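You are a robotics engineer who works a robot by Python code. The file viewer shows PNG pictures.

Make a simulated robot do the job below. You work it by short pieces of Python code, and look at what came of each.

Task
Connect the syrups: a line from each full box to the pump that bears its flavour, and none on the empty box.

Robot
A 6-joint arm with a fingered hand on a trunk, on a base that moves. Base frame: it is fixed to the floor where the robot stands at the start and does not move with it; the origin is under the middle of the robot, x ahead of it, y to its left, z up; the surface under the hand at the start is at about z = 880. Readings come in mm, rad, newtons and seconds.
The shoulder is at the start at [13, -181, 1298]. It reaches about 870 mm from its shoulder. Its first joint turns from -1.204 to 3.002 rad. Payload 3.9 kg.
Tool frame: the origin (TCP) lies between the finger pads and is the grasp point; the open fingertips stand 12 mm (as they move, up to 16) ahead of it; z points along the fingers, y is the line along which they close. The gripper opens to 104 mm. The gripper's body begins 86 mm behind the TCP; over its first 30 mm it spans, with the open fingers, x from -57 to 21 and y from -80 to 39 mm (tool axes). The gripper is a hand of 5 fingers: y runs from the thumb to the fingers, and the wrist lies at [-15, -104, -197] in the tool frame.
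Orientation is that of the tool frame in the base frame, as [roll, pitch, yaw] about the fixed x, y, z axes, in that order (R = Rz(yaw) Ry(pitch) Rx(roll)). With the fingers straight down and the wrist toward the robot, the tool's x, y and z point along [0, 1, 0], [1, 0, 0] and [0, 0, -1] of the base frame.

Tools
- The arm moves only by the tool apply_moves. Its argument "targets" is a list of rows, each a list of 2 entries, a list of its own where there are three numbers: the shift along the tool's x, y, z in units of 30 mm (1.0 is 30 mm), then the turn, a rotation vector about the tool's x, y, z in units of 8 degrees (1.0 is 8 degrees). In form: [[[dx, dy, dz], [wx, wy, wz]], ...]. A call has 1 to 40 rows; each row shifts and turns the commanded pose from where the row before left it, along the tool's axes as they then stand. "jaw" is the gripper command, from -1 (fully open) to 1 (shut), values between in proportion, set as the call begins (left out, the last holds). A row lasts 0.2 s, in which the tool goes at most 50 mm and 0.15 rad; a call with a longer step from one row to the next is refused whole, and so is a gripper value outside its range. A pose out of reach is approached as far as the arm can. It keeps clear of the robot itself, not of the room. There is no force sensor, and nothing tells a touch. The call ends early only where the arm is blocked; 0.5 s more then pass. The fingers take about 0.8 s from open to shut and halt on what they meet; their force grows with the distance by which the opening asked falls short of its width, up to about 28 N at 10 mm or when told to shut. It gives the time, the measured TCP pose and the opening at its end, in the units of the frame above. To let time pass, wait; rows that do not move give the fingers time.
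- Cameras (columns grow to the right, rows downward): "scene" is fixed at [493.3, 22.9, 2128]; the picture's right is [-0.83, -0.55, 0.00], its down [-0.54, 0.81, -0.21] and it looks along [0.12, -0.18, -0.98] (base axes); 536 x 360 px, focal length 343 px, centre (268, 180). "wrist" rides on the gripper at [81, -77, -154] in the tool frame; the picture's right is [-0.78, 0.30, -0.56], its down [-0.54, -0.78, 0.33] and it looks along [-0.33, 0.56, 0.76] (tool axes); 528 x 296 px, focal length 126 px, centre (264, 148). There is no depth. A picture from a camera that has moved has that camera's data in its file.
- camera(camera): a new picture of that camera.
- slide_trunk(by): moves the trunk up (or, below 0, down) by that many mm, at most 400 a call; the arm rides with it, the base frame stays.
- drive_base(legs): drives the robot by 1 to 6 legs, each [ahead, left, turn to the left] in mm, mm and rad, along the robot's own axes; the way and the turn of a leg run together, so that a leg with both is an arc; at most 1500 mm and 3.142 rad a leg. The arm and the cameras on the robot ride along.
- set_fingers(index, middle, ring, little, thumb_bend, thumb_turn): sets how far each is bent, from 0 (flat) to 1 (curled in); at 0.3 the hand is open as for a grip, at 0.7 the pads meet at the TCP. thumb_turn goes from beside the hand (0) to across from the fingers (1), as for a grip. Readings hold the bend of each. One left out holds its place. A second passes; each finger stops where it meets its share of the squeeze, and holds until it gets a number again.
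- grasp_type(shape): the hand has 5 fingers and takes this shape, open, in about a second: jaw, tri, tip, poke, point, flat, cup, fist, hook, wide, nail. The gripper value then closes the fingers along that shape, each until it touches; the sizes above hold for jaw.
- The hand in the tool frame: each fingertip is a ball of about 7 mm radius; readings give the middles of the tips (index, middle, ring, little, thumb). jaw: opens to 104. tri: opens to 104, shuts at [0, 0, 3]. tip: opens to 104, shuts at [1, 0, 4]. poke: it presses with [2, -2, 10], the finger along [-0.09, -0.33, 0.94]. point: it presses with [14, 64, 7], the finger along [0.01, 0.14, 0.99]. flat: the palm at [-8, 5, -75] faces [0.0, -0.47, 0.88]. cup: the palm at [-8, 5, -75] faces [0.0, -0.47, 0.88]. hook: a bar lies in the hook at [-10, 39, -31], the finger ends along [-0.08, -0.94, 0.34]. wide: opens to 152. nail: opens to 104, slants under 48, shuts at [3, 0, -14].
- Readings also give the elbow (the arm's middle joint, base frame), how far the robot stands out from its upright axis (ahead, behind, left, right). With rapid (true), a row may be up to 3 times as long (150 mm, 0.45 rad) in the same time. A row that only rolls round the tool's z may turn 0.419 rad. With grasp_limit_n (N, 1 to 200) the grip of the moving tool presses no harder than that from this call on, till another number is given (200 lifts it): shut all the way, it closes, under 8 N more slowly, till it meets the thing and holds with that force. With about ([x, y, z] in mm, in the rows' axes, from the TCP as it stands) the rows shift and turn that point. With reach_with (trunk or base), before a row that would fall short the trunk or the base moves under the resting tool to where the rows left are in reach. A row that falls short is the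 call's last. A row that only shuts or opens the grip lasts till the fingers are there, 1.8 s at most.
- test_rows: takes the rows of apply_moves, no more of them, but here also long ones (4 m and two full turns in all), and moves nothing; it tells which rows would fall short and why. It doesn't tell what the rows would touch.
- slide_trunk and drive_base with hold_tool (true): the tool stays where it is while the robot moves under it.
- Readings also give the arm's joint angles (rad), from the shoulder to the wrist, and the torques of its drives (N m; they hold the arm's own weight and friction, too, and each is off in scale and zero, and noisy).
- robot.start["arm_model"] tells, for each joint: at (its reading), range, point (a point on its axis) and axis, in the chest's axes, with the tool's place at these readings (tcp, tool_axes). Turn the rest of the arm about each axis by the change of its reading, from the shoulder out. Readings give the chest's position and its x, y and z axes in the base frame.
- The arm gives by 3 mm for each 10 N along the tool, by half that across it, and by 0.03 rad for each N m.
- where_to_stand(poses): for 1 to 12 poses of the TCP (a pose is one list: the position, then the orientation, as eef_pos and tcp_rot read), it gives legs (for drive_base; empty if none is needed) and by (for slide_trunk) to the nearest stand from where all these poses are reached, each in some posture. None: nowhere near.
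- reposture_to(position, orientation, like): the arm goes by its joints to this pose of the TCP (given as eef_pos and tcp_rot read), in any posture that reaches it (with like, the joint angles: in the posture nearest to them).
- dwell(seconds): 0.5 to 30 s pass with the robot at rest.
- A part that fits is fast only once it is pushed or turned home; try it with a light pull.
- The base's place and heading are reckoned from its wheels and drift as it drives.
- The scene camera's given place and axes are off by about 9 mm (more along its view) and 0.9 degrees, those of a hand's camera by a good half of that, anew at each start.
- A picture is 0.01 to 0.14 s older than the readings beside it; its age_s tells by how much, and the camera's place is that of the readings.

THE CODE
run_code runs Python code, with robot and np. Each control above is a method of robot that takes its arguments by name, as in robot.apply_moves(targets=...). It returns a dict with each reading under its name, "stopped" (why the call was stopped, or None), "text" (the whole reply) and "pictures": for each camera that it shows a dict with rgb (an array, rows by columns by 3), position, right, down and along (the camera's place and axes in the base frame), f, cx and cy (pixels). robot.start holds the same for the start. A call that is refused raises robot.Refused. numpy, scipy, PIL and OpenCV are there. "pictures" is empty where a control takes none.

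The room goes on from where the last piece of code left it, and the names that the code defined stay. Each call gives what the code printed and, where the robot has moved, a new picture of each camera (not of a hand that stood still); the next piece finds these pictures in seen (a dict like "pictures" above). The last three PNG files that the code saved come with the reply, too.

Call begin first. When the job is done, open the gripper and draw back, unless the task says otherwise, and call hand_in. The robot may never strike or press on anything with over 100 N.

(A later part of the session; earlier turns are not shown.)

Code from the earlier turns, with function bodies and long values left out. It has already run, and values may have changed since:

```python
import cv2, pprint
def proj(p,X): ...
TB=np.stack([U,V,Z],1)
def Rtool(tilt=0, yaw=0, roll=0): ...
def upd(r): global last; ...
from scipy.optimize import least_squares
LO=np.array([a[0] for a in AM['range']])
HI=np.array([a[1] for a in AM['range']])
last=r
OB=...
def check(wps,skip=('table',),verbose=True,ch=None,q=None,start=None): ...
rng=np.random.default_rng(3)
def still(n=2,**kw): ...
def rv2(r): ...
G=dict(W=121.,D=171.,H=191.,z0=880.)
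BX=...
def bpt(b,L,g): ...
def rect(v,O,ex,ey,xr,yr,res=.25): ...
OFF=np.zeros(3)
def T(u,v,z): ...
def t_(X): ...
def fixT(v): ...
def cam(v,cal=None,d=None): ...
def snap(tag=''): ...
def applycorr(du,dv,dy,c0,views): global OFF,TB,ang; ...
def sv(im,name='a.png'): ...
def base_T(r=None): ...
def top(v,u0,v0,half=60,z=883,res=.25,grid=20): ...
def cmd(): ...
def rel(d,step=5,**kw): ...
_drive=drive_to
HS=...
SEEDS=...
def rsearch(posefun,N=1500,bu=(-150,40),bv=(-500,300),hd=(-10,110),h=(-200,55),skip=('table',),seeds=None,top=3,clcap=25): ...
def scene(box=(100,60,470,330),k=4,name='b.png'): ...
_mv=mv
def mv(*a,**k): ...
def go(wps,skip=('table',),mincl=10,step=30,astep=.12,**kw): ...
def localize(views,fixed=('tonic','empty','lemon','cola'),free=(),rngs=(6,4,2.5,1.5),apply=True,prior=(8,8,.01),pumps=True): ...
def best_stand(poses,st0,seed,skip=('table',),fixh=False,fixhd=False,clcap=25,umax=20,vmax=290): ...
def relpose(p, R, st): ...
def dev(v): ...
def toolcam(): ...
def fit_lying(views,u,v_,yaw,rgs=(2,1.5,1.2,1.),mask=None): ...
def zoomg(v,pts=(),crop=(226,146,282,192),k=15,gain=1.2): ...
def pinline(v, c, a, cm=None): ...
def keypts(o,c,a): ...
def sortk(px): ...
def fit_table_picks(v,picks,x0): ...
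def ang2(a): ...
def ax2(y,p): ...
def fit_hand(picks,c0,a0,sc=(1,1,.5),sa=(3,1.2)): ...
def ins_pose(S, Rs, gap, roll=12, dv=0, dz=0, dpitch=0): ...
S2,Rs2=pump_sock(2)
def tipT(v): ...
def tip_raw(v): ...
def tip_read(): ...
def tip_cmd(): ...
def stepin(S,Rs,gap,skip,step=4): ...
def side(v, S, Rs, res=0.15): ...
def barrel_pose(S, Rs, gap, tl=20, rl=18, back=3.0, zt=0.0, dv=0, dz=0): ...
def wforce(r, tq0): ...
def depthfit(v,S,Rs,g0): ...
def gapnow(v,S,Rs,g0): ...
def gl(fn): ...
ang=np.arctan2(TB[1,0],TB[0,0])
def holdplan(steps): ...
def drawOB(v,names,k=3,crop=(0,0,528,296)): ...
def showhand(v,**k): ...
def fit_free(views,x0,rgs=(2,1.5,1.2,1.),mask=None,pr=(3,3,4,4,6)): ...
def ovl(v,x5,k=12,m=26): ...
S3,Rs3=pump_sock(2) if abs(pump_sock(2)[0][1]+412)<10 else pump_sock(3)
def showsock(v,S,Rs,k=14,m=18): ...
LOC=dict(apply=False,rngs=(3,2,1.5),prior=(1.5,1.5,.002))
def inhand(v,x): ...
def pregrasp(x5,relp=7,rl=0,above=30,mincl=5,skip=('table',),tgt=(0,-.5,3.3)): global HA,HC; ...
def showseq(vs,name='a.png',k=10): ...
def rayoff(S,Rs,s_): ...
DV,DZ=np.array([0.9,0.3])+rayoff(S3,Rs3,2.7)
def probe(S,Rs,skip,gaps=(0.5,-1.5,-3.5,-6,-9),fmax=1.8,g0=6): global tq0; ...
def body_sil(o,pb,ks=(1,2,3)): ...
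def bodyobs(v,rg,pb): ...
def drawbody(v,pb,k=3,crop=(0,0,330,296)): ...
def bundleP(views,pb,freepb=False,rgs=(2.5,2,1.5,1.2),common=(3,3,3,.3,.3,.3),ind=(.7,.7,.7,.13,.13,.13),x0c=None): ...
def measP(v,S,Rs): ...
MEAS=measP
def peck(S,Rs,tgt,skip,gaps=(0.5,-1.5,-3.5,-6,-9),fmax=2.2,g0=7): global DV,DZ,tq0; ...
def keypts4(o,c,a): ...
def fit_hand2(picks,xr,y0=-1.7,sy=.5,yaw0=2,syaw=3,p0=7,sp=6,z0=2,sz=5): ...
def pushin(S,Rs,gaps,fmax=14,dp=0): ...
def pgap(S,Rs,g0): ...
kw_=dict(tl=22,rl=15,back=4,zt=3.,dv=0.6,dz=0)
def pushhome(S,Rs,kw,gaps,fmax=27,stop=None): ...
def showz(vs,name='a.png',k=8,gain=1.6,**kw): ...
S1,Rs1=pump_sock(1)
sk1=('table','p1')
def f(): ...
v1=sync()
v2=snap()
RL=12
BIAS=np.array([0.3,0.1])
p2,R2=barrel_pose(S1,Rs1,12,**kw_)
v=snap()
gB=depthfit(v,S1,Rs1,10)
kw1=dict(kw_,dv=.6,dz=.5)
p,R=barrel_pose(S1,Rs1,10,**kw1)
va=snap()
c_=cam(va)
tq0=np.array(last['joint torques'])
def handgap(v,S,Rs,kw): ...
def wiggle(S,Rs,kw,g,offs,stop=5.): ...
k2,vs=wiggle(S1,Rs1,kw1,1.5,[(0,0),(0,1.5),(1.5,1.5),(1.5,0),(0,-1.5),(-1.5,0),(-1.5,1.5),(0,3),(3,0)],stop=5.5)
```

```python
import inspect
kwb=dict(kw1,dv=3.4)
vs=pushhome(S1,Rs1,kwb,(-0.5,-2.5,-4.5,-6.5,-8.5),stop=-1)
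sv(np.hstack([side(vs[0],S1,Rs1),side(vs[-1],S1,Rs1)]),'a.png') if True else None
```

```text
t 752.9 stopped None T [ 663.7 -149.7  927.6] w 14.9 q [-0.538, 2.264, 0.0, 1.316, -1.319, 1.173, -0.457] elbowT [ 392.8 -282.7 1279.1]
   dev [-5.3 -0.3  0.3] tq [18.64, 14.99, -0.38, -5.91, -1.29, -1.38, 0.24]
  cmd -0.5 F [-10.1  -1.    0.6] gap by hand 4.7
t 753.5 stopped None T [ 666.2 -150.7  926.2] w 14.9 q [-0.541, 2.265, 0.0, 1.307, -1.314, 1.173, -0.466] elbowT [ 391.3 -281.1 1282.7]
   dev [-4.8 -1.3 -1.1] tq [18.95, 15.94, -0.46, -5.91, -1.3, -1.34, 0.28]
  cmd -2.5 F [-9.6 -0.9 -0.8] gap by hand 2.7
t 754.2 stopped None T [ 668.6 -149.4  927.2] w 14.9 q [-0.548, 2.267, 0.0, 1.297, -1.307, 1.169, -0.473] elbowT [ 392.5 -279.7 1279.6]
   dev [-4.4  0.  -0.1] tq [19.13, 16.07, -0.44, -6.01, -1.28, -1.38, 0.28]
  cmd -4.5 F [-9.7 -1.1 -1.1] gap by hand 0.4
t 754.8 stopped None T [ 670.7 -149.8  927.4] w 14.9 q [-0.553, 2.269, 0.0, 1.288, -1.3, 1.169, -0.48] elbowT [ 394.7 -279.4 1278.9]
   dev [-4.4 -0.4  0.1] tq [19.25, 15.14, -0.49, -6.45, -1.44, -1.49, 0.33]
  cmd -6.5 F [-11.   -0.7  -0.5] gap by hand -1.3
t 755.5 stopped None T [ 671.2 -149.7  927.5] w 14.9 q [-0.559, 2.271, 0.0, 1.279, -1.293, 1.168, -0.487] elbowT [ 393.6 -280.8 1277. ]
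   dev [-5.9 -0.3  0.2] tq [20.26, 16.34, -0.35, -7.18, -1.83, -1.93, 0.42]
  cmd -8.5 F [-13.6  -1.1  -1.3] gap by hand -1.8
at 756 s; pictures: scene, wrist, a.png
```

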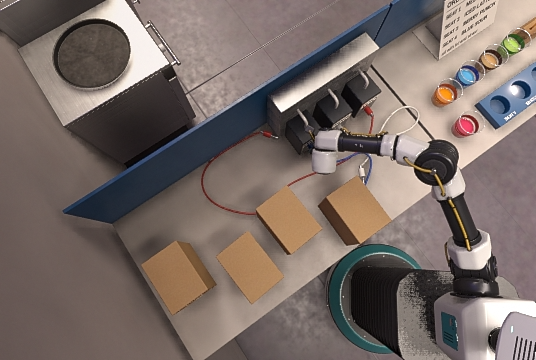

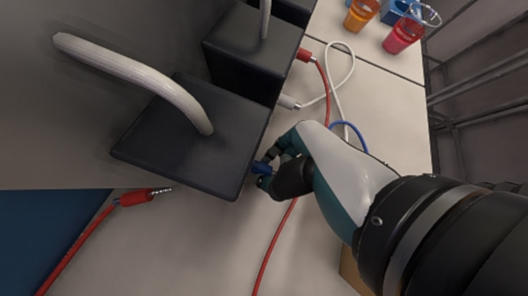

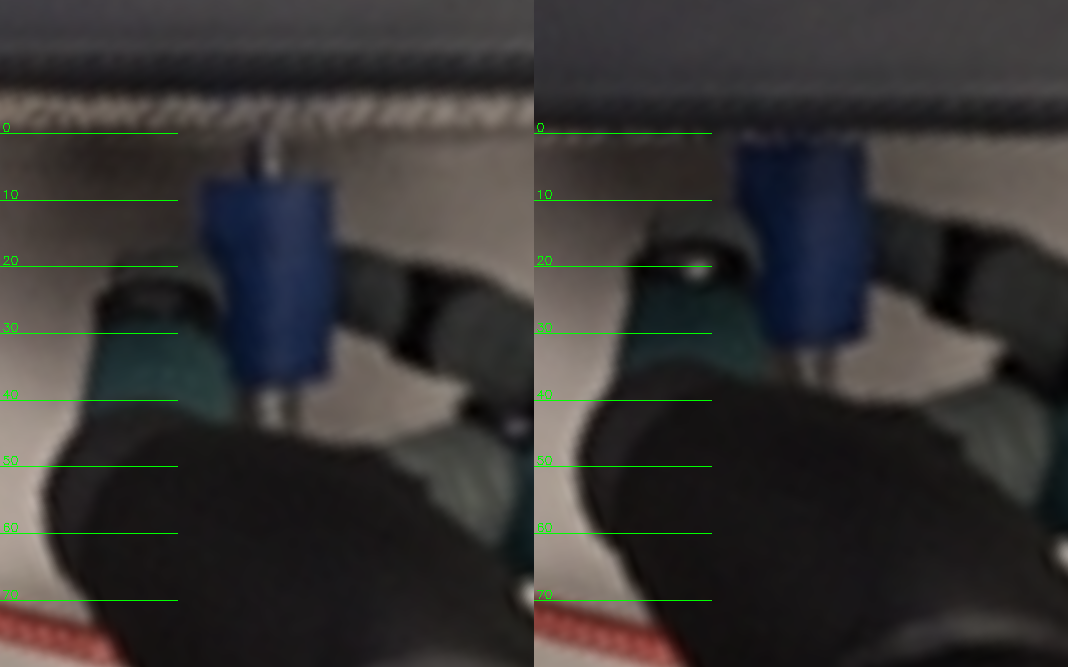

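```python
vs=pushhome(S1,Rs1,kwb,(-10.5,),stop=-1)
mv([barrel_pose(S1,Rs1,-2.5,**kwb)],step=4,test=False);print(Rs1.T@wforce(last,tq0))
still(3,.35)
p,R=cmd()
v1=snap();MEAS(v1,S1,Rs1)
mv([(p-R[:,2]*35,R)],step=10,test=False)
v2=snap();MEAS(v2,S1,Rs1)
sv(np.hstack([side(v1,S1,Rs1),side(v2,S1,Rs1)]),'a.png')
```

```text
t 755.9 stopped None T [ 671.7 -149.4  927.3] w 14.9 q [-0.56, 2.271, 0.0, 1.274, -1.29, 1.168, -0.492] elbowT [ 393.6 -277.6 1277.9]
   dev [-7.3  0.  -0. ] tq [20.59, 15.51, -0.58, -8.28, -2.59, -2.06, 0.59]
  cmd -10.5 F [-17.4   0.9  -0.6] gap by hand -1.9
t 756.8 stopped None T [ 670.4 -149.4  926. ] w 14.9 q [-0.543, 2.265, 0.0, 1.3, -1.314, 1.169, -0.468] elbowT [ 391.2 -278.6 1279.3]
   dev [-0.6  0.  -1.3] tq [19.15, 14.63, -0.31, -4.57, -0.59, -0.64, 0.22]
[-4.4 -0.7 -2. ]
Traceback (most recent call last):
  File "code208", line 3, in <module>
    still(3,.35)
    ~~~~~^^^^^^^
TypeError: still() takes from 0 to 1 positional arguments but 2 were given
at 757 s; pictures: scene, wrist
```

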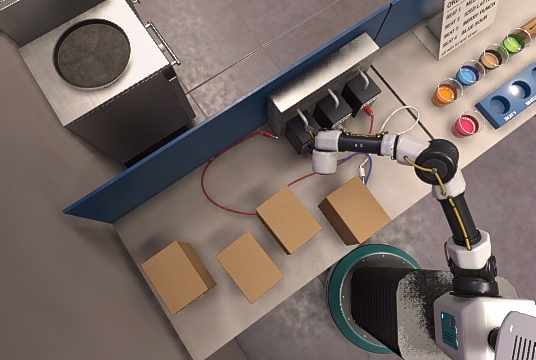

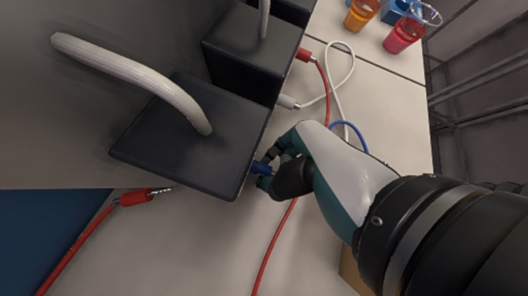

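```python
still(3,jaw=.35)
p,R=cmd()
v1=snap();MEAS(v1,S1,Rs1)
mv([(p-R[:,2]*35,R)],step=10,test=False)
v2=snap();MEAS(v2,S1,Rs1)
sv(np.hstack([side(v1,S1,Rs1),side(v2,S1,Rs1)]),'a.png')
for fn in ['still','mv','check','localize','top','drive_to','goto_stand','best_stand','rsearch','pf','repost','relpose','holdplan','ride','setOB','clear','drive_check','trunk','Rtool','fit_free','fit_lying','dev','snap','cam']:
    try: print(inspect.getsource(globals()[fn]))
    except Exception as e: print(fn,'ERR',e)
```

```text
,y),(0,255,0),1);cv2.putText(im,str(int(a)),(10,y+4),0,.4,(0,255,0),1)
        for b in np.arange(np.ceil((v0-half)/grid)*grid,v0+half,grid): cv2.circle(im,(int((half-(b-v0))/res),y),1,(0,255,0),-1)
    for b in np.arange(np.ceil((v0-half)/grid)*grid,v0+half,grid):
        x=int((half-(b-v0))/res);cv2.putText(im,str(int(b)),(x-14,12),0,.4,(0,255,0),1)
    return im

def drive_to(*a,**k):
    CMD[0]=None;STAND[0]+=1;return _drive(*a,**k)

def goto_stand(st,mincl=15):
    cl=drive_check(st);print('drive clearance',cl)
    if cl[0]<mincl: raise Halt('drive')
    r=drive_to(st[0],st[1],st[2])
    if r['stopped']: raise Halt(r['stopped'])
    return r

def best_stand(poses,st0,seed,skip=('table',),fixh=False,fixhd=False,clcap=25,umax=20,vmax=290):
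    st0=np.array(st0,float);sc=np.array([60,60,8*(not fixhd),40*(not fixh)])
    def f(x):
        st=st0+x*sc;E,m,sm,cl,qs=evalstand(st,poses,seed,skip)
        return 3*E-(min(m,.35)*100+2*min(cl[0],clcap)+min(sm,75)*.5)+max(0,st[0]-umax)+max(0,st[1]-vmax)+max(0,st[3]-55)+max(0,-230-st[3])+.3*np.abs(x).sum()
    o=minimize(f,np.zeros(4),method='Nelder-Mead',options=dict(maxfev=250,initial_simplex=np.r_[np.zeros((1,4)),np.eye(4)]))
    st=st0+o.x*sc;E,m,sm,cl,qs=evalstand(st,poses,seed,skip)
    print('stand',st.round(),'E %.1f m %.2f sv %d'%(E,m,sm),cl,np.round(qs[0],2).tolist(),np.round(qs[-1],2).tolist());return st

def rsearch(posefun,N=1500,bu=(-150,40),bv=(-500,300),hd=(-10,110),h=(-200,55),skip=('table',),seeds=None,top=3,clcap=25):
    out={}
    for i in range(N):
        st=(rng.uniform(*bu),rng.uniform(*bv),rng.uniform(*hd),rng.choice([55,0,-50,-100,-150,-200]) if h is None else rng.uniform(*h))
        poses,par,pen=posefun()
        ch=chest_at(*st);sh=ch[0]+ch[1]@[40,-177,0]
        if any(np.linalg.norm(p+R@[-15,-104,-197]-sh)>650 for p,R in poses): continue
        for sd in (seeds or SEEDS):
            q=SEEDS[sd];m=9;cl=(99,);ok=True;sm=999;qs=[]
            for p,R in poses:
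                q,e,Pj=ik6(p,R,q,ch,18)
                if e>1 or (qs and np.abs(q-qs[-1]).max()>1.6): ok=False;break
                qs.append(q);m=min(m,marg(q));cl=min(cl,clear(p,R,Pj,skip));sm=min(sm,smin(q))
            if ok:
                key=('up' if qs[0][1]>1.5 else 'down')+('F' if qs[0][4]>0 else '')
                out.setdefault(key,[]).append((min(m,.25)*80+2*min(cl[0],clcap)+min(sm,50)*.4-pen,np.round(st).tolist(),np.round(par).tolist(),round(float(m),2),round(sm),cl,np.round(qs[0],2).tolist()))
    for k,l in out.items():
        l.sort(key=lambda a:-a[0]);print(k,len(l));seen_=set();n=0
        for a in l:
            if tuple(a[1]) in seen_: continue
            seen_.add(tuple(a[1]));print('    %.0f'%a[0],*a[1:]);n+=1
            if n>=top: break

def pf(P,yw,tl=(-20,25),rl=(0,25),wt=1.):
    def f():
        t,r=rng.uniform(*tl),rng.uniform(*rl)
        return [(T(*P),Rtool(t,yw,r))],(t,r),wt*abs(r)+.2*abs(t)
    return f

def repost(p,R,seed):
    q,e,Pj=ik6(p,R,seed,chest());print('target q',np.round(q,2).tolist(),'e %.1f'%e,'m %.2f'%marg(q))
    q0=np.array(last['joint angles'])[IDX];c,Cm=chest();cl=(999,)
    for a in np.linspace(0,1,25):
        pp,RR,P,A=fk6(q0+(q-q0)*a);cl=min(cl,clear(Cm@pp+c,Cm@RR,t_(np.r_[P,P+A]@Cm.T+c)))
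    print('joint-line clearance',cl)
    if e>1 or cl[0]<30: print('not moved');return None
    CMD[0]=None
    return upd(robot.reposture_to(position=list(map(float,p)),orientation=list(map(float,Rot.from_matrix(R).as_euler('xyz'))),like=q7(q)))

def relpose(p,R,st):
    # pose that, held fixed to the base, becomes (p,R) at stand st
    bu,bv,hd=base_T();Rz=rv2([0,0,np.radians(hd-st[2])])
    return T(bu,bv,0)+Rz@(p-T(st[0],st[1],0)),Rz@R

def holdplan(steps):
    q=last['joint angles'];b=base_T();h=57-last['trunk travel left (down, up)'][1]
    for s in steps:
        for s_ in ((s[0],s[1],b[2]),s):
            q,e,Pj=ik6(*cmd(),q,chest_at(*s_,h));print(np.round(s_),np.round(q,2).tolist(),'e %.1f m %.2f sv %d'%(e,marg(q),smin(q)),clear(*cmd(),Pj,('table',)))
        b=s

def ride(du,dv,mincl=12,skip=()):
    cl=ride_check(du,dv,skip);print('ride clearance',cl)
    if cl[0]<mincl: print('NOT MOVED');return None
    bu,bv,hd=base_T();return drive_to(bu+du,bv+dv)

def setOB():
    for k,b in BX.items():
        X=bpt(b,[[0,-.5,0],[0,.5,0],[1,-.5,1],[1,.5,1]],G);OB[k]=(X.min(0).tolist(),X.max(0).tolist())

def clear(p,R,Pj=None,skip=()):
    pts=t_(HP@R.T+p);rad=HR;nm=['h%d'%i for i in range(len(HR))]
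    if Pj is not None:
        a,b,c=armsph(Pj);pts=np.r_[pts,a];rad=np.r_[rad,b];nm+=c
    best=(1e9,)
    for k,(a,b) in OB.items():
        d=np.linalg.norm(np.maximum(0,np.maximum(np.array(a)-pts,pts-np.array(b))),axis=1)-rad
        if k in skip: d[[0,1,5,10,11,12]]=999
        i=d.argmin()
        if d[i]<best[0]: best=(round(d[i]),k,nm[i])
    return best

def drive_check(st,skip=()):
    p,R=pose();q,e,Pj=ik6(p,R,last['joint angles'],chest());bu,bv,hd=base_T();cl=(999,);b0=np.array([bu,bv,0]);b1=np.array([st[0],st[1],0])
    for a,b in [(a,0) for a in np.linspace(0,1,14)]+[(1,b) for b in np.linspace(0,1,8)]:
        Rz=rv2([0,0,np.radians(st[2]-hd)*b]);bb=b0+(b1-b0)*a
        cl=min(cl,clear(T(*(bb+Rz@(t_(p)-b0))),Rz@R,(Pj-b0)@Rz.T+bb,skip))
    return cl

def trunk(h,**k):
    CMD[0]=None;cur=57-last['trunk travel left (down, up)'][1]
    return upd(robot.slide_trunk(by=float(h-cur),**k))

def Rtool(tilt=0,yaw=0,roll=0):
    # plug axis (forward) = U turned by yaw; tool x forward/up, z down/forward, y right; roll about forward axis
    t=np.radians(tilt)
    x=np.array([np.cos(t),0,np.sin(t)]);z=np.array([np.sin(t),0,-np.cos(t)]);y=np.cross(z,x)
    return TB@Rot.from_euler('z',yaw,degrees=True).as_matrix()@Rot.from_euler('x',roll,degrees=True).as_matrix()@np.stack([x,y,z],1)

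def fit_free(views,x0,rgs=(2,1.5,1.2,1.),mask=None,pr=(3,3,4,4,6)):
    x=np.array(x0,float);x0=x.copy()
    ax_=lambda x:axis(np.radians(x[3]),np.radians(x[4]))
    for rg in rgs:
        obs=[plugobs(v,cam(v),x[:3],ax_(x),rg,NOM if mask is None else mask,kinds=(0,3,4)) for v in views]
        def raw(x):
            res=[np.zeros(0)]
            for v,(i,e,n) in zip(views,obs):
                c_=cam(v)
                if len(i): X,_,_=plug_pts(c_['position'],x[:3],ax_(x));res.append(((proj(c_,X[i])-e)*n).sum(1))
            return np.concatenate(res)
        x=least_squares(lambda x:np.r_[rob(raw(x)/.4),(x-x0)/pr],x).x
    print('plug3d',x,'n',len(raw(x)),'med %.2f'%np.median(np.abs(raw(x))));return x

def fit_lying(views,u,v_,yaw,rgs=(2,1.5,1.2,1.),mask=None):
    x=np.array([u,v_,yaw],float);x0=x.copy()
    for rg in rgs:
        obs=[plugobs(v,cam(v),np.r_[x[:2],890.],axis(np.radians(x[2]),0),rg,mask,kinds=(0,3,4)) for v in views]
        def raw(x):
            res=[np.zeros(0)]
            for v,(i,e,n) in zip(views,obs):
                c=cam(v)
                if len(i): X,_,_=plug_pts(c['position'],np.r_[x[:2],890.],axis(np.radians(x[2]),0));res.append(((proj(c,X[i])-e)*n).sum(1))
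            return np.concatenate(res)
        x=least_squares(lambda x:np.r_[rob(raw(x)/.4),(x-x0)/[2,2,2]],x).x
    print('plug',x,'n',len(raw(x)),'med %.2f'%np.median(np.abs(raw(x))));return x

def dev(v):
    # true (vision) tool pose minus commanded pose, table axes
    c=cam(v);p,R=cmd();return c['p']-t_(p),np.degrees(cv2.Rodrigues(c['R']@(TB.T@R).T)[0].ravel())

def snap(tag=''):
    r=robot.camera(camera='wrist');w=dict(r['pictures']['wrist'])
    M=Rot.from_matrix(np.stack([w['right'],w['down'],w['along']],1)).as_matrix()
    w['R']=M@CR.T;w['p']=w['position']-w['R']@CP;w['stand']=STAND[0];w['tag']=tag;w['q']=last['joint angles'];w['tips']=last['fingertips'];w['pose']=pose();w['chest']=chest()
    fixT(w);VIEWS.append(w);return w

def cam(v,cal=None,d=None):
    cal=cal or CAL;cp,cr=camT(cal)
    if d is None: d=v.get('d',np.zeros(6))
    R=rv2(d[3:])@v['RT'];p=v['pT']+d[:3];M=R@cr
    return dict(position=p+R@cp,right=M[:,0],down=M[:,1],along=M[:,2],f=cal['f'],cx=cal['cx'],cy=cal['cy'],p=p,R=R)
at 760 s; pictures: scene, wrist, a.png
```

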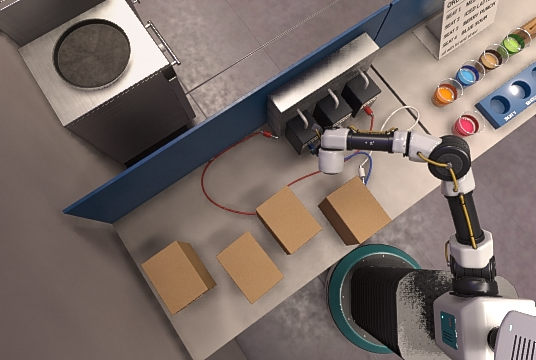

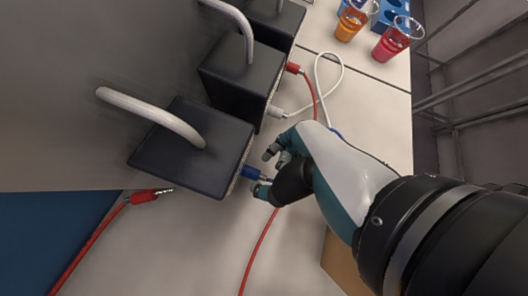

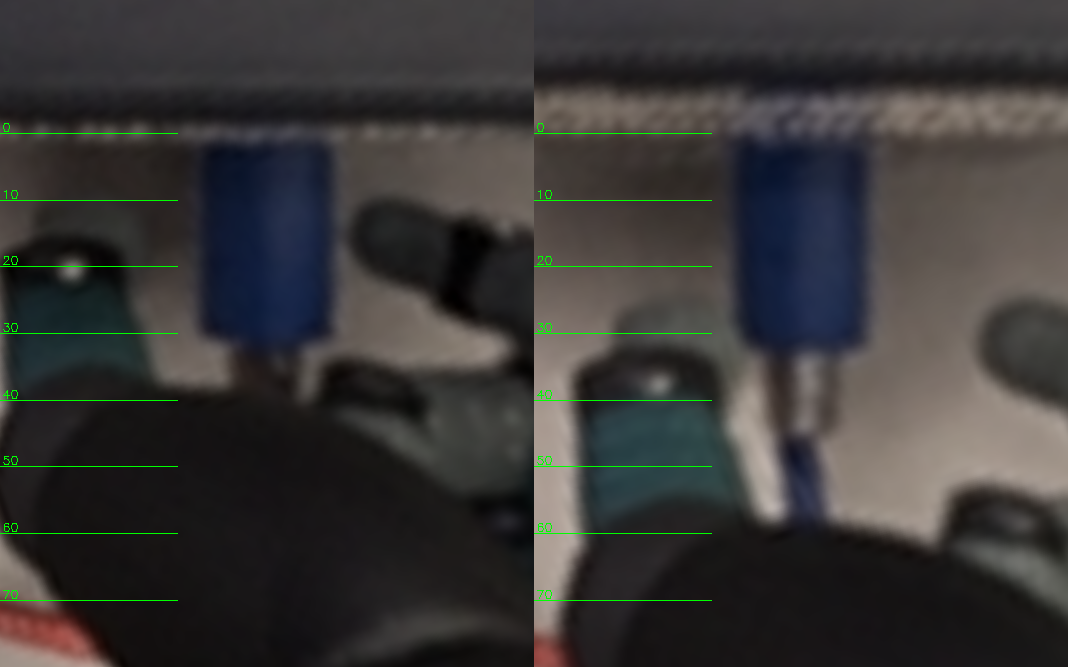

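```python
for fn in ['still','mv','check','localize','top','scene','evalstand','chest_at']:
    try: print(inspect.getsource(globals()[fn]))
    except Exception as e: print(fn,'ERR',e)
print(LOC,SEEDS,OB,BX,G,sk1,BIAS,RL)
p,R=cmd()
go([(p+np.array([0,0,110.])+TB@[-30,0,0],R)],step=25,skip=sk1,mincl=0)
v=snap();localize([v],**LOC)
```

```text
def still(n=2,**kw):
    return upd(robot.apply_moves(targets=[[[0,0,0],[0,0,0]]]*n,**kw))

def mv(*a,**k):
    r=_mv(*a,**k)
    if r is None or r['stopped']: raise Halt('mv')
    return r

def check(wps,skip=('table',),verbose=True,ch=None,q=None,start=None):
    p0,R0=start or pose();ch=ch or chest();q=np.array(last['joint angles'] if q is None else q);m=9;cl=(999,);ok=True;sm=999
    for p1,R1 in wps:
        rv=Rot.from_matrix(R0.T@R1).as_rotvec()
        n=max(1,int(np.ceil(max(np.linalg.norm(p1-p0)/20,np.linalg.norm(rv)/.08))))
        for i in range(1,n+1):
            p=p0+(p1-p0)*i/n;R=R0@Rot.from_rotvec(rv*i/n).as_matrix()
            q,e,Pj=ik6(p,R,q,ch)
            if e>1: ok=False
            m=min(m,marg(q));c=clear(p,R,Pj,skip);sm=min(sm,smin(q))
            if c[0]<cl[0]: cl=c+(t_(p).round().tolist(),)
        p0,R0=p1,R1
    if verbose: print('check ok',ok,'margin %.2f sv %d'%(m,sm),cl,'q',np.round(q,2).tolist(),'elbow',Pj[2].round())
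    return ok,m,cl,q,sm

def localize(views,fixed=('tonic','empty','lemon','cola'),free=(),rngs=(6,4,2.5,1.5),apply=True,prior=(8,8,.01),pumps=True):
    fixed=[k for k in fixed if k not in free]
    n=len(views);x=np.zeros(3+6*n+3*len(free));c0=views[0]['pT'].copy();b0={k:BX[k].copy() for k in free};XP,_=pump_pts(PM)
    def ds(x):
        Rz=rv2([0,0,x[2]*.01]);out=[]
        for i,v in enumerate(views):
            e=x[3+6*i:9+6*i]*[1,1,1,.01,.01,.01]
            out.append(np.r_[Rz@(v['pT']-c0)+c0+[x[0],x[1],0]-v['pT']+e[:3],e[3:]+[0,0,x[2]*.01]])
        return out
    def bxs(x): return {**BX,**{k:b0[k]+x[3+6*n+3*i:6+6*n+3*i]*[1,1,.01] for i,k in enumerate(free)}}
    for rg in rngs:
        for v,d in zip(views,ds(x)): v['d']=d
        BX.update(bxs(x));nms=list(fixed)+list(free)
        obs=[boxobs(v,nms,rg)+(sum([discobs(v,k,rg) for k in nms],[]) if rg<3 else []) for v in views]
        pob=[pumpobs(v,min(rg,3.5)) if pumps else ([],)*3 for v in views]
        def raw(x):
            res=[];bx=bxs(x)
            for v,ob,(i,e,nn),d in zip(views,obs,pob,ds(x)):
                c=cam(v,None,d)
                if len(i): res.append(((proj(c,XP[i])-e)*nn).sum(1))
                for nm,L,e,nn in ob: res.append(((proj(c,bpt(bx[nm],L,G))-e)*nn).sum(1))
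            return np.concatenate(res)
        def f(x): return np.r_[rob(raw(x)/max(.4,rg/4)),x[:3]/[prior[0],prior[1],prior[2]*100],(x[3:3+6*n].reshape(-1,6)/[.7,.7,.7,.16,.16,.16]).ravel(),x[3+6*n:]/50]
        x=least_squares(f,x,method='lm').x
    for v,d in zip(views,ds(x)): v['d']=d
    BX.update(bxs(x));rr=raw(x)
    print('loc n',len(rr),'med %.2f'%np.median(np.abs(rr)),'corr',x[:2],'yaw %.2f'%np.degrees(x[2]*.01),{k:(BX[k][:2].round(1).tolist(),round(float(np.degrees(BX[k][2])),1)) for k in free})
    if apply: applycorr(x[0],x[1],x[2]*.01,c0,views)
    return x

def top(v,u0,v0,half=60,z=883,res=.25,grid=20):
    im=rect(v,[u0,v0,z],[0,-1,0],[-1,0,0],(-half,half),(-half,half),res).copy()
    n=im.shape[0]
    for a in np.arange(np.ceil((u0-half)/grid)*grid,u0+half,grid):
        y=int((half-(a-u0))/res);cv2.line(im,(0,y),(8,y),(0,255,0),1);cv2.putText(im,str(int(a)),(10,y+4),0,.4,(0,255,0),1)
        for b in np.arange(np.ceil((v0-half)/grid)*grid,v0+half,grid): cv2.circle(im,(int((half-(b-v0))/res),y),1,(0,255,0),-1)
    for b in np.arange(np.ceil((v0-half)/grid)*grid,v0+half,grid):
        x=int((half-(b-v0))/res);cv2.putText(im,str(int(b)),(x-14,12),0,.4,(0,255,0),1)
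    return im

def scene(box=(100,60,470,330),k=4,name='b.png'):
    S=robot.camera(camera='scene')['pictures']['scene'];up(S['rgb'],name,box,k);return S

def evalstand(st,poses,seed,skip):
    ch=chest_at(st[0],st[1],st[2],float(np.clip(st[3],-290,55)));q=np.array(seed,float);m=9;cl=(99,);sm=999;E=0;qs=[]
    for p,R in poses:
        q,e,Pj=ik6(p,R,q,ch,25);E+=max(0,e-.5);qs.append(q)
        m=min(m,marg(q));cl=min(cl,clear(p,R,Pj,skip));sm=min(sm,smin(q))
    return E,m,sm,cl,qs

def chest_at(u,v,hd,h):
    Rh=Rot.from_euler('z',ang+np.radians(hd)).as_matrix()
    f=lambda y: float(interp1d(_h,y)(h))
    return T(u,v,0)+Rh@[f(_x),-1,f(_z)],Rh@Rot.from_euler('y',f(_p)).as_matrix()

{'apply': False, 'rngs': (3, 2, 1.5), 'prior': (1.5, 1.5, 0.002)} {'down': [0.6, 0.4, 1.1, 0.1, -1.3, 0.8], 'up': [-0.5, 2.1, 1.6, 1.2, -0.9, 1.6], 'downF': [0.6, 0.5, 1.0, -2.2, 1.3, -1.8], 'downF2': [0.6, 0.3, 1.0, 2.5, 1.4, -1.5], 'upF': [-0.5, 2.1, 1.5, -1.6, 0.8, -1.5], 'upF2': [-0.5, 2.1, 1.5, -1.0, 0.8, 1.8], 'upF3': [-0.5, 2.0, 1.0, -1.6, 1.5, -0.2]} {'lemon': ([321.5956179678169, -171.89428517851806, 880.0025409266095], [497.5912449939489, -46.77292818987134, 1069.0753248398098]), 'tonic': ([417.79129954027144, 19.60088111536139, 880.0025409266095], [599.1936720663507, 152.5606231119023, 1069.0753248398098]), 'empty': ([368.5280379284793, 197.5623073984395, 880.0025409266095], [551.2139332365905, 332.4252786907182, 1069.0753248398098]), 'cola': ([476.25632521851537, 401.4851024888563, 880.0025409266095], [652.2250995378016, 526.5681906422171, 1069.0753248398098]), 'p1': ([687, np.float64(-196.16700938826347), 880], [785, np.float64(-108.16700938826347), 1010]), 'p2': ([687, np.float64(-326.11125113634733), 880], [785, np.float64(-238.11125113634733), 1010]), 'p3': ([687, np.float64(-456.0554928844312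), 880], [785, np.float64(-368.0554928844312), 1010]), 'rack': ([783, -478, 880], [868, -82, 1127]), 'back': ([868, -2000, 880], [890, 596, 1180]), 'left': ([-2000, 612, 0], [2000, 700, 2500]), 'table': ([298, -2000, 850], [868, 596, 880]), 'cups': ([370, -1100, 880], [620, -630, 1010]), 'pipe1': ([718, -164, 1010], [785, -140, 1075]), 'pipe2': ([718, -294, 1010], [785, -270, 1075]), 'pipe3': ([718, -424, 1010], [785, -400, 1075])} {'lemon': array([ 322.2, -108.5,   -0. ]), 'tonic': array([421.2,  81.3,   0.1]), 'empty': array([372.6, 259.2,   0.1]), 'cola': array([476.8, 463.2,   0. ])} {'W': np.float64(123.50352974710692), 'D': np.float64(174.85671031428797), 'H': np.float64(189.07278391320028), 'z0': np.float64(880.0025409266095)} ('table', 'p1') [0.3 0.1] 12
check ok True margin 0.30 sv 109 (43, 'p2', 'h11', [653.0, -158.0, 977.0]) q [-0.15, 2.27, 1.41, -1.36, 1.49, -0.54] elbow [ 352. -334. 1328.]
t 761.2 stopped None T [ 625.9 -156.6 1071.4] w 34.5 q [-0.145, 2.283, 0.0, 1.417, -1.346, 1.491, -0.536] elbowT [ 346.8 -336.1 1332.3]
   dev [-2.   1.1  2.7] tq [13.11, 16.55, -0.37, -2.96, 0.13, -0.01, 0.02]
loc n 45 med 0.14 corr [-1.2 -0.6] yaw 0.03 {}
at 761 s; pictures: scene, wrist
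```

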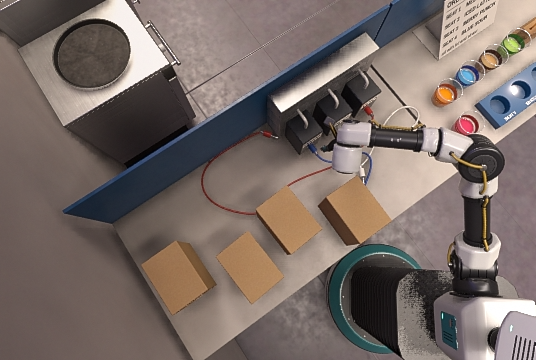

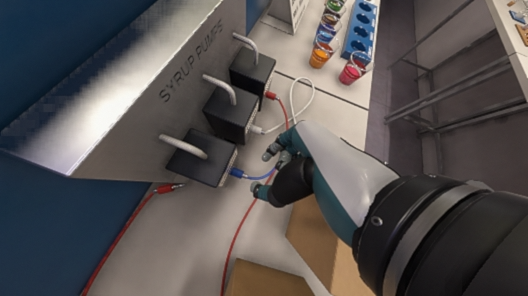

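```python
S_=scene((140,60,450,310),4,'b.png')
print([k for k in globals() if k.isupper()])
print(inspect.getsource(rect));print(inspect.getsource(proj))
sv(top(v,620,-250,300,885,.6,50),'a.png')
```

```text
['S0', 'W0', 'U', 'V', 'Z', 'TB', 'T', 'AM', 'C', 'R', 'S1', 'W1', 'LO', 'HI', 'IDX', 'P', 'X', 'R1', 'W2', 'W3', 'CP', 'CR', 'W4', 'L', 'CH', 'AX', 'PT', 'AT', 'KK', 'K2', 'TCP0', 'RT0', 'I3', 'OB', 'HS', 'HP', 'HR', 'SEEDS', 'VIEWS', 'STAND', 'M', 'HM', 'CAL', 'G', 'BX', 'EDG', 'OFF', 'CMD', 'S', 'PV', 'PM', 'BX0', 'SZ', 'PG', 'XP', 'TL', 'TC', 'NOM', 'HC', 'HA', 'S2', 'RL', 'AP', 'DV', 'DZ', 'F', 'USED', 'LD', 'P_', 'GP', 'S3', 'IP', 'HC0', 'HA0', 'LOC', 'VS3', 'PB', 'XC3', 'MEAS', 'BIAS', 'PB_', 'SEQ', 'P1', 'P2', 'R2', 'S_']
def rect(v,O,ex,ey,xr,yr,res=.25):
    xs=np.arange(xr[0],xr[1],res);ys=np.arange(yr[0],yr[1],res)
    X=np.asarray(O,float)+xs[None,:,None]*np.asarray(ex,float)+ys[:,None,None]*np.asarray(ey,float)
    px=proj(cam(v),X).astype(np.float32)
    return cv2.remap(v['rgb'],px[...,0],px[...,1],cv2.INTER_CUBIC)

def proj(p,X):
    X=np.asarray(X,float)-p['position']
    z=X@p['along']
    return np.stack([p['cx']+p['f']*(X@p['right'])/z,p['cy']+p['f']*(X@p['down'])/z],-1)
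at 761 s; pictures: b.png, a.png
```

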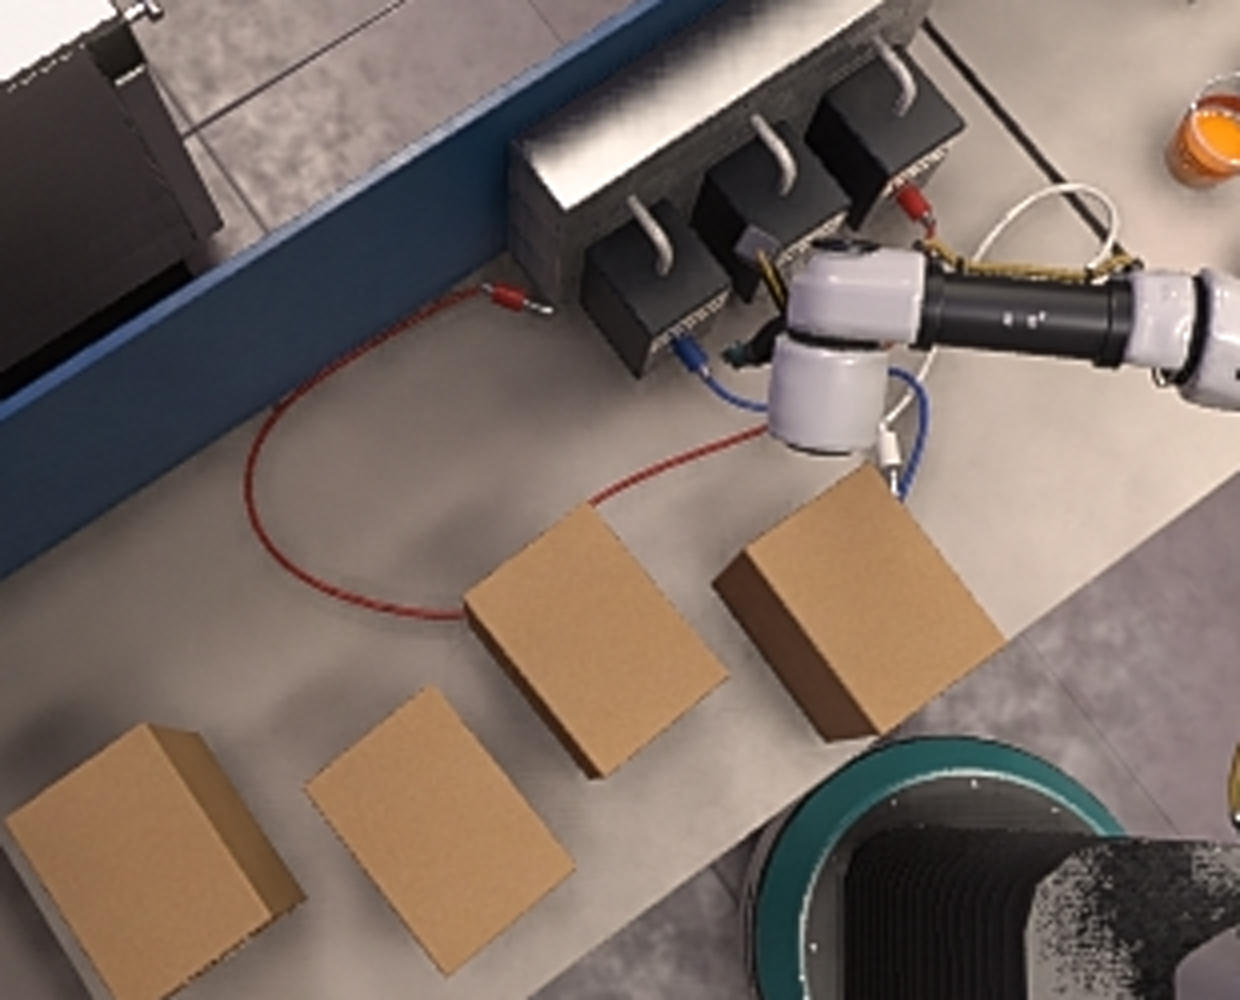

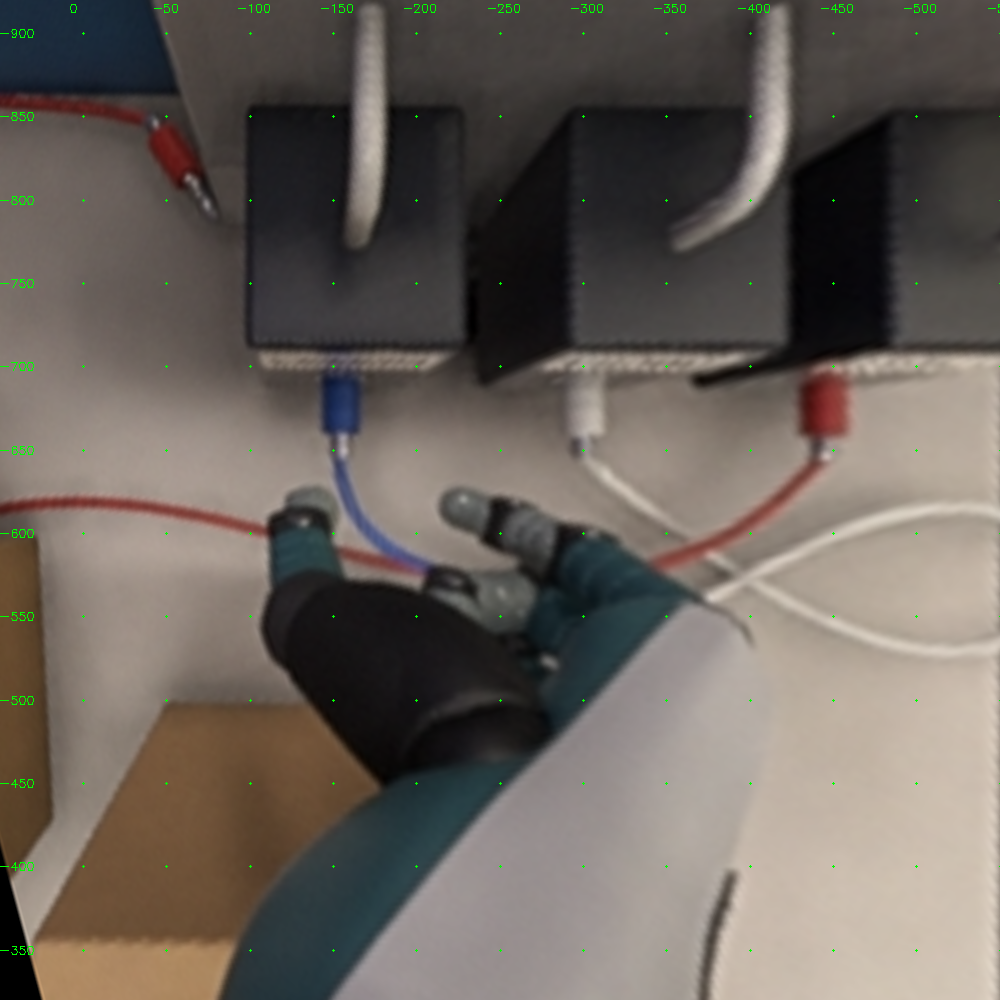

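```python
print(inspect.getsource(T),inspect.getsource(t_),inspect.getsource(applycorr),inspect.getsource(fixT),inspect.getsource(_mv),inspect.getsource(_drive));print(LO,HI,OFF,ang,HS)
print(S_['position'],S_['right'])
def scT(S):
    return dict(position=t_(S['position']),right=TB.T@S['right'],down=TB.T@S['down'],along=TB.T@S['along'],f=S['f'],cx=S['cx'],cy=S['cy'])
c=scT(S_)
for k in BX: print(k,proj(c,bpt(BX[k],[[0,-.5,1],[0,.5,1],[1,.5,1],[1,-.5,1]],G)).round(1).tolist())
```

```text
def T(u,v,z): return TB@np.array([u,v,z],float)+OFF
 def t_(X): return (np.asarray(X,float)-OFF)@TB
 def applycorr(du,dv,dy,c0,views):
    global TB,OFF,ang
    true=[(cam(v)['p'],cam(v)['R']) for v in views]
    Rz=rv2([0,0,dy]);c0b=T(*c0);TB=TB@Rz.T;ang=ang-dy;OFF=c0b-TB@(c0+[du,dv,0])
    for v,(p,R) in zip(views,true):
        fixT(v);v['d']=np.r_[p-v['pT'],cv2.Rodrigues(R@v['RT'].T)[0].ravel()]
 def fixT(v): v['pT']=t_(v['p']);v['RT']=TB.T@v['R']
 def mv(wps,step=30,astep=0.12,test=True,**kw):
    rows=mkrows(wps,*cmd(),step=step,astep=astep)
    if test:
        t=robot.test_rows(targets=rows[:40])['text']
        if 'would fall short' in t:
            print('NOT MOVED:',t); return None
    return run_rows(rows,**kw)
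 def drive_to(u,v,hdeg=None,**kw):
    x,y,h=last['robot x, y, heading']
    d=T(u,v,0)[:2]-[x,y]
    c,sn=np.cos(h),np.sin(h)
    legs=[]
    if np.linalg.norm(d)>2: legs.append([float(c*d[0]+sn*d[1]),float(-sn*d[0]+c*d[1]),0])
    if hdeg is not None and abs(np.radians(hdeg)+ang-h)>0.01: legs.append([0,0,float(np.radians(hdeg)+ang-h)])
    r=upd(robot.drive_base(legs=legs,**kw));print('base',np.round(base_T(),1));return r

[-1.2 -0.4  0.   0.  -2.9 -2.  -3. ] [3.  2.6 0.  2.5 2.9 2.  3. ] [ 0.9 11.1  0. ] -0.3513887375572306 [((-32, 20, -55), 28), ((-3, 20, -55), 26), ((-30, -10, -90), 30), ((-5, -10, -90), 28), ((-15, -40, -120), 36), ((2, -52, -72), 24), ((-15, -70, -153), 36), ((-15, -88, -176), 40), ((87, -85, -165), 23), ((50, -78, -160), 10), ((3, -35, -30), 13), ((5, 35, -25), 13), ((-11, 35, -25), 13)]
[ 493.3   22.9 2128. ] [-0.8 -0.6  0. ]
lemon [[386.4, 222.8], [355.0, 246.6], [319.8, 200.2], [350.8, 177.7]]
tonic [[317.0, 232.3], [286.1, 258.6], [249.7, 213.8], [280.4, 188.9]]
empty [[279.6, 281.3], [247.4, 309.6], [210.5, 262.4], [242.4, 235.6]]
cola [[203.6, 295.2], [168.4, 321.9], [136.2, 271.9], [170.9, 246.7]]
at 761 s; pictures: none, as the robot has not moved
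```

```python
pk={'lemon':[(1003,640),(878,735),(747,552),(868,466)],'tonic':[(728,678),(604,775),(465,598),(589,503)],'empty':[(576,868),(447,973),(306,789),(431,686)],'cola':[(271,916),None,(7,821),(147,723)]}
Xs=[];ps=[]
for k,l in pk.items():
    Xk=bpt(BX[k],[[0,-.5,1],[0,.5,1],[1,.5,1],[1,-.5,1]],G)
    for x_,p_ in zip(Xk,l):
        if p_: Xs.append(x_);ps.append(p_)
Xs+= [S1-Rs1[:,0]*14.6,S3-Rs3[:,0]*14.6];ps+=[(690,353),(913,202)]
Xs=np.array(Xs);ps=(np.array(ps)+.5)/4-.5+[140,60]
c0=scT(S_)
def scm(x):
    Rr=rv2(x[3:6]*.01);return dict(position=c0['position']+x[:3],right=Rr@c0['right'],down=Rr@c0['down'],along=Rr@c0['along'],f=c0['f']+x[6],cx=c0['cx'],cy=c0['cy'])
o=least_squares(lambda x:np.r_[(proj(scm(x),Xs)-ps).ravel()/.4,x[:3]/15,x[3:6]/2,x[6]/2],np.zeros(7));print(o.x,np.abs(o.fun[:-7]).max()*.4)
SCAM=scm(o.x)
def stop_(box=(280,880,-660,620),z=884,res=1.,grid=50,S=None,name='b.png'):
    S=S or robot.camera(camera='scene')['pictures']['scene']
    us=np.arange(box[1],box[0],-res);vs_=np.arange(box[3],box[2],-res)
    Xg=np.stack([*np.meshgrid(us,vs_,indexing='ij'),np.full((len(us),len(vs_)),z)],-1)
    px=proj(SCAM,Xg).astype(np.float32);im=cv2.remap(S['rgb'],px[...,0],px[...,1],cv2.INTER_CUBIC)
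    for a in np.arange(np.ceil(box[0]/grid)*grid,box[1],grid):
        y=int((box[1]-a)/res);cv2.putText(im,str(int(a)),(2,y+4),0,.4,(0,255,0),1)
        for b in np.arange(np.ceil(box[2]/grid)*grid,box[3],grid): cv2.circle(im,(int((box[3]-b)/res),y),1,(0,255,0),-1)
    for b in np.arange(np.ceil(box[2]/grid)*grid,box[3],grid): cv2.putText(im,str(int(b)),(int((box[3]-b)/res)-14,12),0,.4,(0,255,0),1)
    sv(im,name);return im
_=stop_()
```

```text
[16.4 18.8  5.8  0.1  1.8  2.   0.2] 1.1752744143681184
at 761 s; pictures: b.png
```

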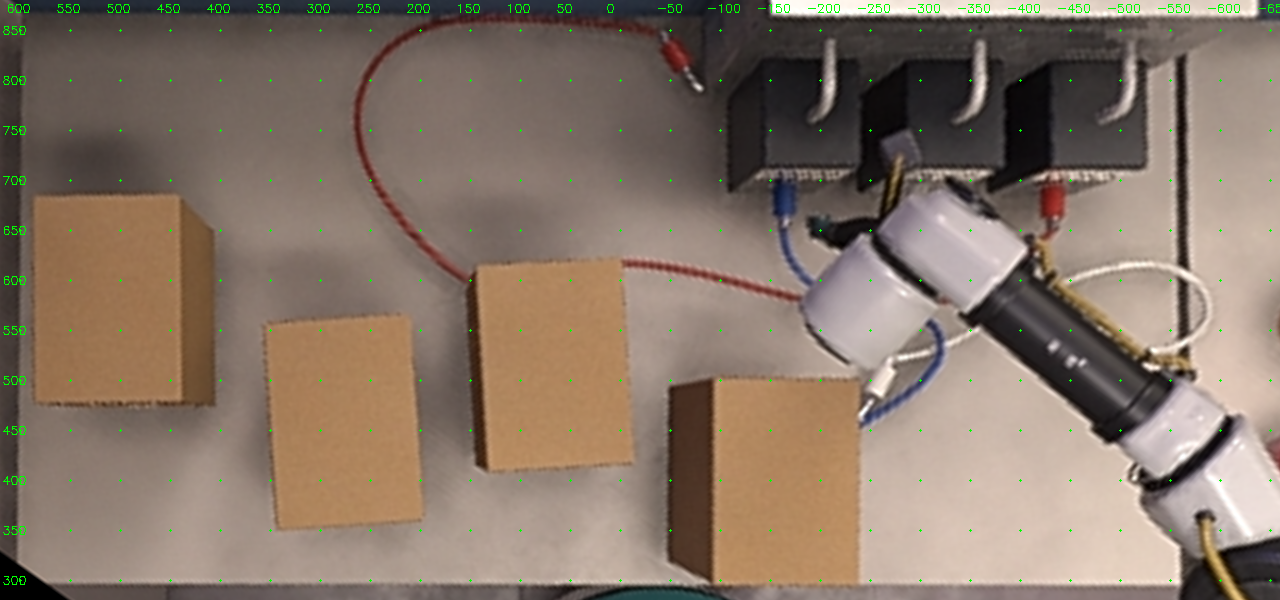

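```python
def pfun():
    t,r=rng.uniform(5,30),rng.uniform(-20,5)
    return [(T(820,240,891.5),Rtool(t,-42,r)),(T(700,310,1070),Rtool(t*.5,-55,r)),(T(745,320,893),Rtool(t*.5,-65,r))],(t,r),.3*abs(r)+.1*abs(t)
rsearch(pfun,N=2500,bu=(-200,25),bv=(-100,300),hd=(0,110),h=(-200,55),seeds=['upF3','upF','up','down'],top=5)
print(base_T(),last['joint angles'])
```

```text
(-72.95420973399787, -166.92053844727326, 52.21872815778554) [-0.145, 2.283, 0.0, 1.417, -1.346, 1.491, -0.536]
at 761 s; pictures: none, as the robot has not moved
```

```python
for yw,tlr,rlr in [(-42,(5,40),(-35,5)),(138,(-35,15),(-10,30))]:
    print('yaw',yw)
    def pfun():
        t,r=rng.uniform(*tlr),rng.uniform(*rlr)
        return [(T(820,240,891.5),Rtool(t,yw,r))],(t,r),.3*abs(r)+.1*abs(t)
    rsearch(pfun,N=2500,bu=(-100,30),bv=(-200,300),hd=(20,120),h=(-230,55),top=3)
```

```text
yaw -42
down 4
    -86 [26.0, 267.0, 75.0, -120.0] [37.0, -8.0] 0.15 5 (-47, 'empty', 'elbow') [0.99, 0.91, 0.19, -0.33, -1.84, 2.85]
    -125 [24.0, 274.0, 54.0, -140.0] [36.0, 3.0] 0.1 15 (-67, 'empty', 'elbow') [1.28, 0.55, 0.21, -0.54, -1.8, 2.9]
    -127 [22.0, 282.0, 58.0, -169.0] [29.0, -1.0] 0.1 15 (-69, 'empty', 'elbow') [1.34, 0.68, 0.23, -0.49, -1.9, 2.72]
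upF 3
    -81 [21.0, 292.0, 54.0, -224.0] [36.0, -7.0] 0.03 40 (-47, 'empty', 'elbow') [-1.12, 2.42, 0.34, -1.06, 1.78, -0.43]
downF 2
    -47 [9.0, 260.0, 61.0, -129.0] [39.0, 3.0] 0.2 0 (-29, 'empty', 'elbow') [1.3, 0.81, 0.27, 2.57, 1.81, -0.41]
    -131 [24.0, 274.0, 54.0, -140.0] [36.0, 3.0] 0.03 39 (-72, 'empty', 'elbow') [1.18, 0.73, 0.58, 2.64, 1.98, -0.52]
yaw 138
down 310
    36 [-33.0, 292.0, 72.0, 36.0] [-28.0, 3.0] 0.79 35 (3, 'back', 'h0') [-0.37, 1.16, 0.96, 0.82, -0.39, 0.09]
    36 [-47.0, 239.0, 73.0, 27.0] [-25.0, 0.0] 0.84 36 (2, 'empty', 'f2') [-0.17, 1.12, 0.87, 0.89, -0.45, -0.07]
    33 [-79.0, 280.0, 69.0, -37.0] [-21.0, -9.0] 0.84 25 (4, 'empty', 'f2') [-0.25, 1.31, 0.88, 1.49, -0.31, -0.4]
downF 55
    41 [-19.0, 260.0, 71.0, -0.0] [-29.0, 1.0] 0.27 36 (5, 'back', 'h0') [-0.5, 1.36, 0.82, -1.63, 0.3, 2.73]
    39 [18.0, 43.0, 89.0, 34.0] [-29.0, 1.0] 0.18 45 (5, 'back', 'h0') [-0.45, 1.33, 0.85, -2.21, 0.49, -2.82]
    38 [-33.0, 292.0, 72.0, 36.0] [-28.0, 3.0] 0.49 39 (3, 'back', 'h0') [-0.23, 1.16, 0.52, -1.36, 0.36, 2.12]
up 103
    35 [8.0, 33.0, 70.0, -67.0] [-28.0, -8.0] 0.06 55 (8, 'tonic', 'f3') [-1.1, 2.0, 1.27, 0.2, -0.4, 1.9]
    34 [-8.0, -92.0, 86.0, -149.0] [-33.0, 7.0] 0.34 45 (1, 'tonic', 'f3') [-0.82, 1.98, 1.09, 1.4, -0.61, 0.63]
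    31 [25.0, -123.0, 82.0, -217.0] [-31.0, 12.0] 0.39 53 (-1, 'back', 'h0') [-0.61, 2.17, 1.15, 1.66, -0.78, 0.45]
upF 135
    49 [13.0, 59.0, 68.0, -94.0] [-31.0, -4.0] 0.21 41 (10, 'back', 'h0') [-0.95, 2.17, 1.1, -1.92, 0.32, -2.28]
    43 [-6.0, 230.0, 42.0, -213.0] [-32.0, -8.0] 0.1 31 (14, 'back', 'h0') [-0.54, 2.29, 1.26, -1.53, 0.2, -2.91]
    40 [22.0, -29.0, 67.0, -177.0] [-20.0, -8.0] 0.23 45 (4, 'back', 'h0') [-0.65, 2.14, 1.11, -1.4, 0.32, -2.77]
at 761 s; pictures: none, as the robot has not moved
```

```python
def pfun():
    t,r,y=rng.uniform(-32,0),rng.uniform(-15,15),rng.uniform(115,145)
    return [(T(795,256,891.5),Rtool(t,y,r)),(T(720,300,1070),Rtool(t,y-10,r)),(T(770,300,895),Rtool(t,y-10,r))],(t,r,y),.2*abs(r)+.1*abs(t)+.15*abs(y-150)
rsearch(pfun,N=3000,bu=(-100,25),bv=(-150,300),hd=(20,110),h=(-230,55),seeds=['upF','up'],top=5)
```

```text
upF 69
    79 [-12.0, -58.0, 75.0, -150.0] [-12.0, -10.0, 129.0] 0.26 39 (25, 'back', 'h0') [-0.77, 2.04, 0.95, -1.26, 0.31, -2.71]
    70 [18.0, -10.0, 75.0, -132.0] [-9.0, -12.0, 126.0] 0.39 43 (20, 'tonic', 'w1') [-0.48, 1.85, 1.23, -1.98, 0.46, -2.21]
    64 [-53.0, 38.0, 67.0, -205.0] [-13.0, -13.0, 126.0] 0.24 45 (17, 'empty', 'w1') [-0.48, 2.0, 1.03, -1.42, 0.38, -2.76]
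    63 [9.0, 28.0, 69.0, -126.0] [-17.0, -9.0, 129.0] 0.23 47 (16, 'cola', 'h8') [-0.76, 2.11, 1.16, -1.77, 0.34, -2.26]
    63 [16.0, 71.0, 65.0, -173.0] [-30.0, -6.0, 143.0] 0.28 54 (14, 'empty', 'w1') [-0.33, 1.94, 1.41, -2.07, 0.56, -2.59]
up 190
    69 [4.0, 118.0, 62.0, -87.0] [-9.0, -12.0, 141.0] 0.24 21 (23, 'back', 'h0') [-0.89, 2.09, 1.16, -2.51, -0.08, -1.6]
    55 [15.0, 163.0, 55.0, -124.0] [-12.0, 5.0, 143.0] 0.31 26 (14, 'back', 'h0') [-0.75, 2.16, 1.47, 1.69, -0.25, 0.36]
    54 [-36.0, 99.0, 65.0, -218.0] [-11.0, 7.0, 144.0] 0.31 33 (12, 'back', 'h0') [-0.35, 2.04, 1.2, 2.1, -0.67, -0.17]
    51 [-14.0, 141.0, 57.0, -206.0] [-7.0, 2.0, 143.0] 0.26 29 (11, 'empty', 'w4') [-0.42, 2.13, 1.34, 2.23, -0.48, -0.18]
    50 [20.0, -96.0, 83.0, -124.0] [-9.0, 5.0, 144.0] 0.25 21 (12, 'back', 'h0') [-0.81, 2.04, 1.14, 2.0, -0.39, 0.27]
down 10
    -36 [21.0, -120.0, 95.0, -91.0] [-13.0, -3.0, 120.0] 0.2 0 (-23, 'tonic', 'f3') [-0.36, 1.47, 1.22, 0.81, -0.9, 1.12]
    -72 [-93.0, -112.0, 91.0, -182.0] [-30.0, -7.0, 143.0] 0.44 24 (-48, 'tonic', 'f0') [0.69, 1.17, 0.73, 0.47, -0.85, -0.1]
    -82 [-44.0, -74.0, 93.0, -53.0] [-28.0, -5.0, 136.0] 0.62 0 (-48, 'tonic', 'f0') [0.11, 1.11, 0.87, 0.4, -0.77, 0.45]
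    -91 [22.0, -14.0, 79.0, -99.0] [-13.0, -1.0, 138.0] 0.75 16 (-57, 'tonic', 'elbow') [-0.15, 1.38, 1.42, 0.84, -0.83, 0.61]
    -101 [-72.0, -17.0, 88.0, -92.0] [-27.0, -8.0, 125.0] 0.46 28 (-62, 'tonic', 'elbow') [0.11, 1.17, 0.94, 0.37, -0.87, 0.6]
downF 1
    -28 [11.0, -127.0, 99.0, -117.0] [-29.0, 3.0, 130.0] 0.03 27 (-17, 'cola', 'h8') [0.04, 1.47, 0.77, -2.25, 1.0, -2.89]
at 761 s; pictures: none, as the robot has not moved
```

```python
t,r,y=-12,-10,130
poses=[(T(795,256,1000),Rtool(t,y,r)),(T(795,256,891.5),Rtool(t,y,r)),(T(720,300,1090),Rtool(t,y-10,r)),(T(770,300,895),Rtool(t,y-10,r))]
st=best_stand(poses,(-12,-58,75,-150),[-0.77,2.04,0.95,-1.26,0.31,-2.71],fixh=False)
pa,Ra=relpose(T(690,200,1130),Rtool(0,100,-5),st);print(t_(pa),np.degrees(np.arctan2((TB.T@Ra)[1,0],(TB.T@Ra)[0,0])))
p,R=cmd()
check([(p+[0,0,70],R),(pa,Ra)],start=cmd())
```

```text
stand [  19.  -48.   77. -138.] E 0.0 m 0.35 sv 49 (25, 'back', 'h0') [-0.19, 1.87, 1.17, -1.73, 0.71, -2.65] [-0.8, 2.22, 1.11, -1.69, 0.5, -1.98]
[ 640.8 -217.8 1130. ] 75.63700498659006
check ok True margin 0.21 sv 55 (67, 'lemon', 'h0', [628.0, -158.0, 1086.0]) q [0.41, 1.93, 1.51, -1.87, 1.51, -2.12] elbow [ 340. -440. 1252.]
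at 761 s; pictures: none, as the robot has not moved
```

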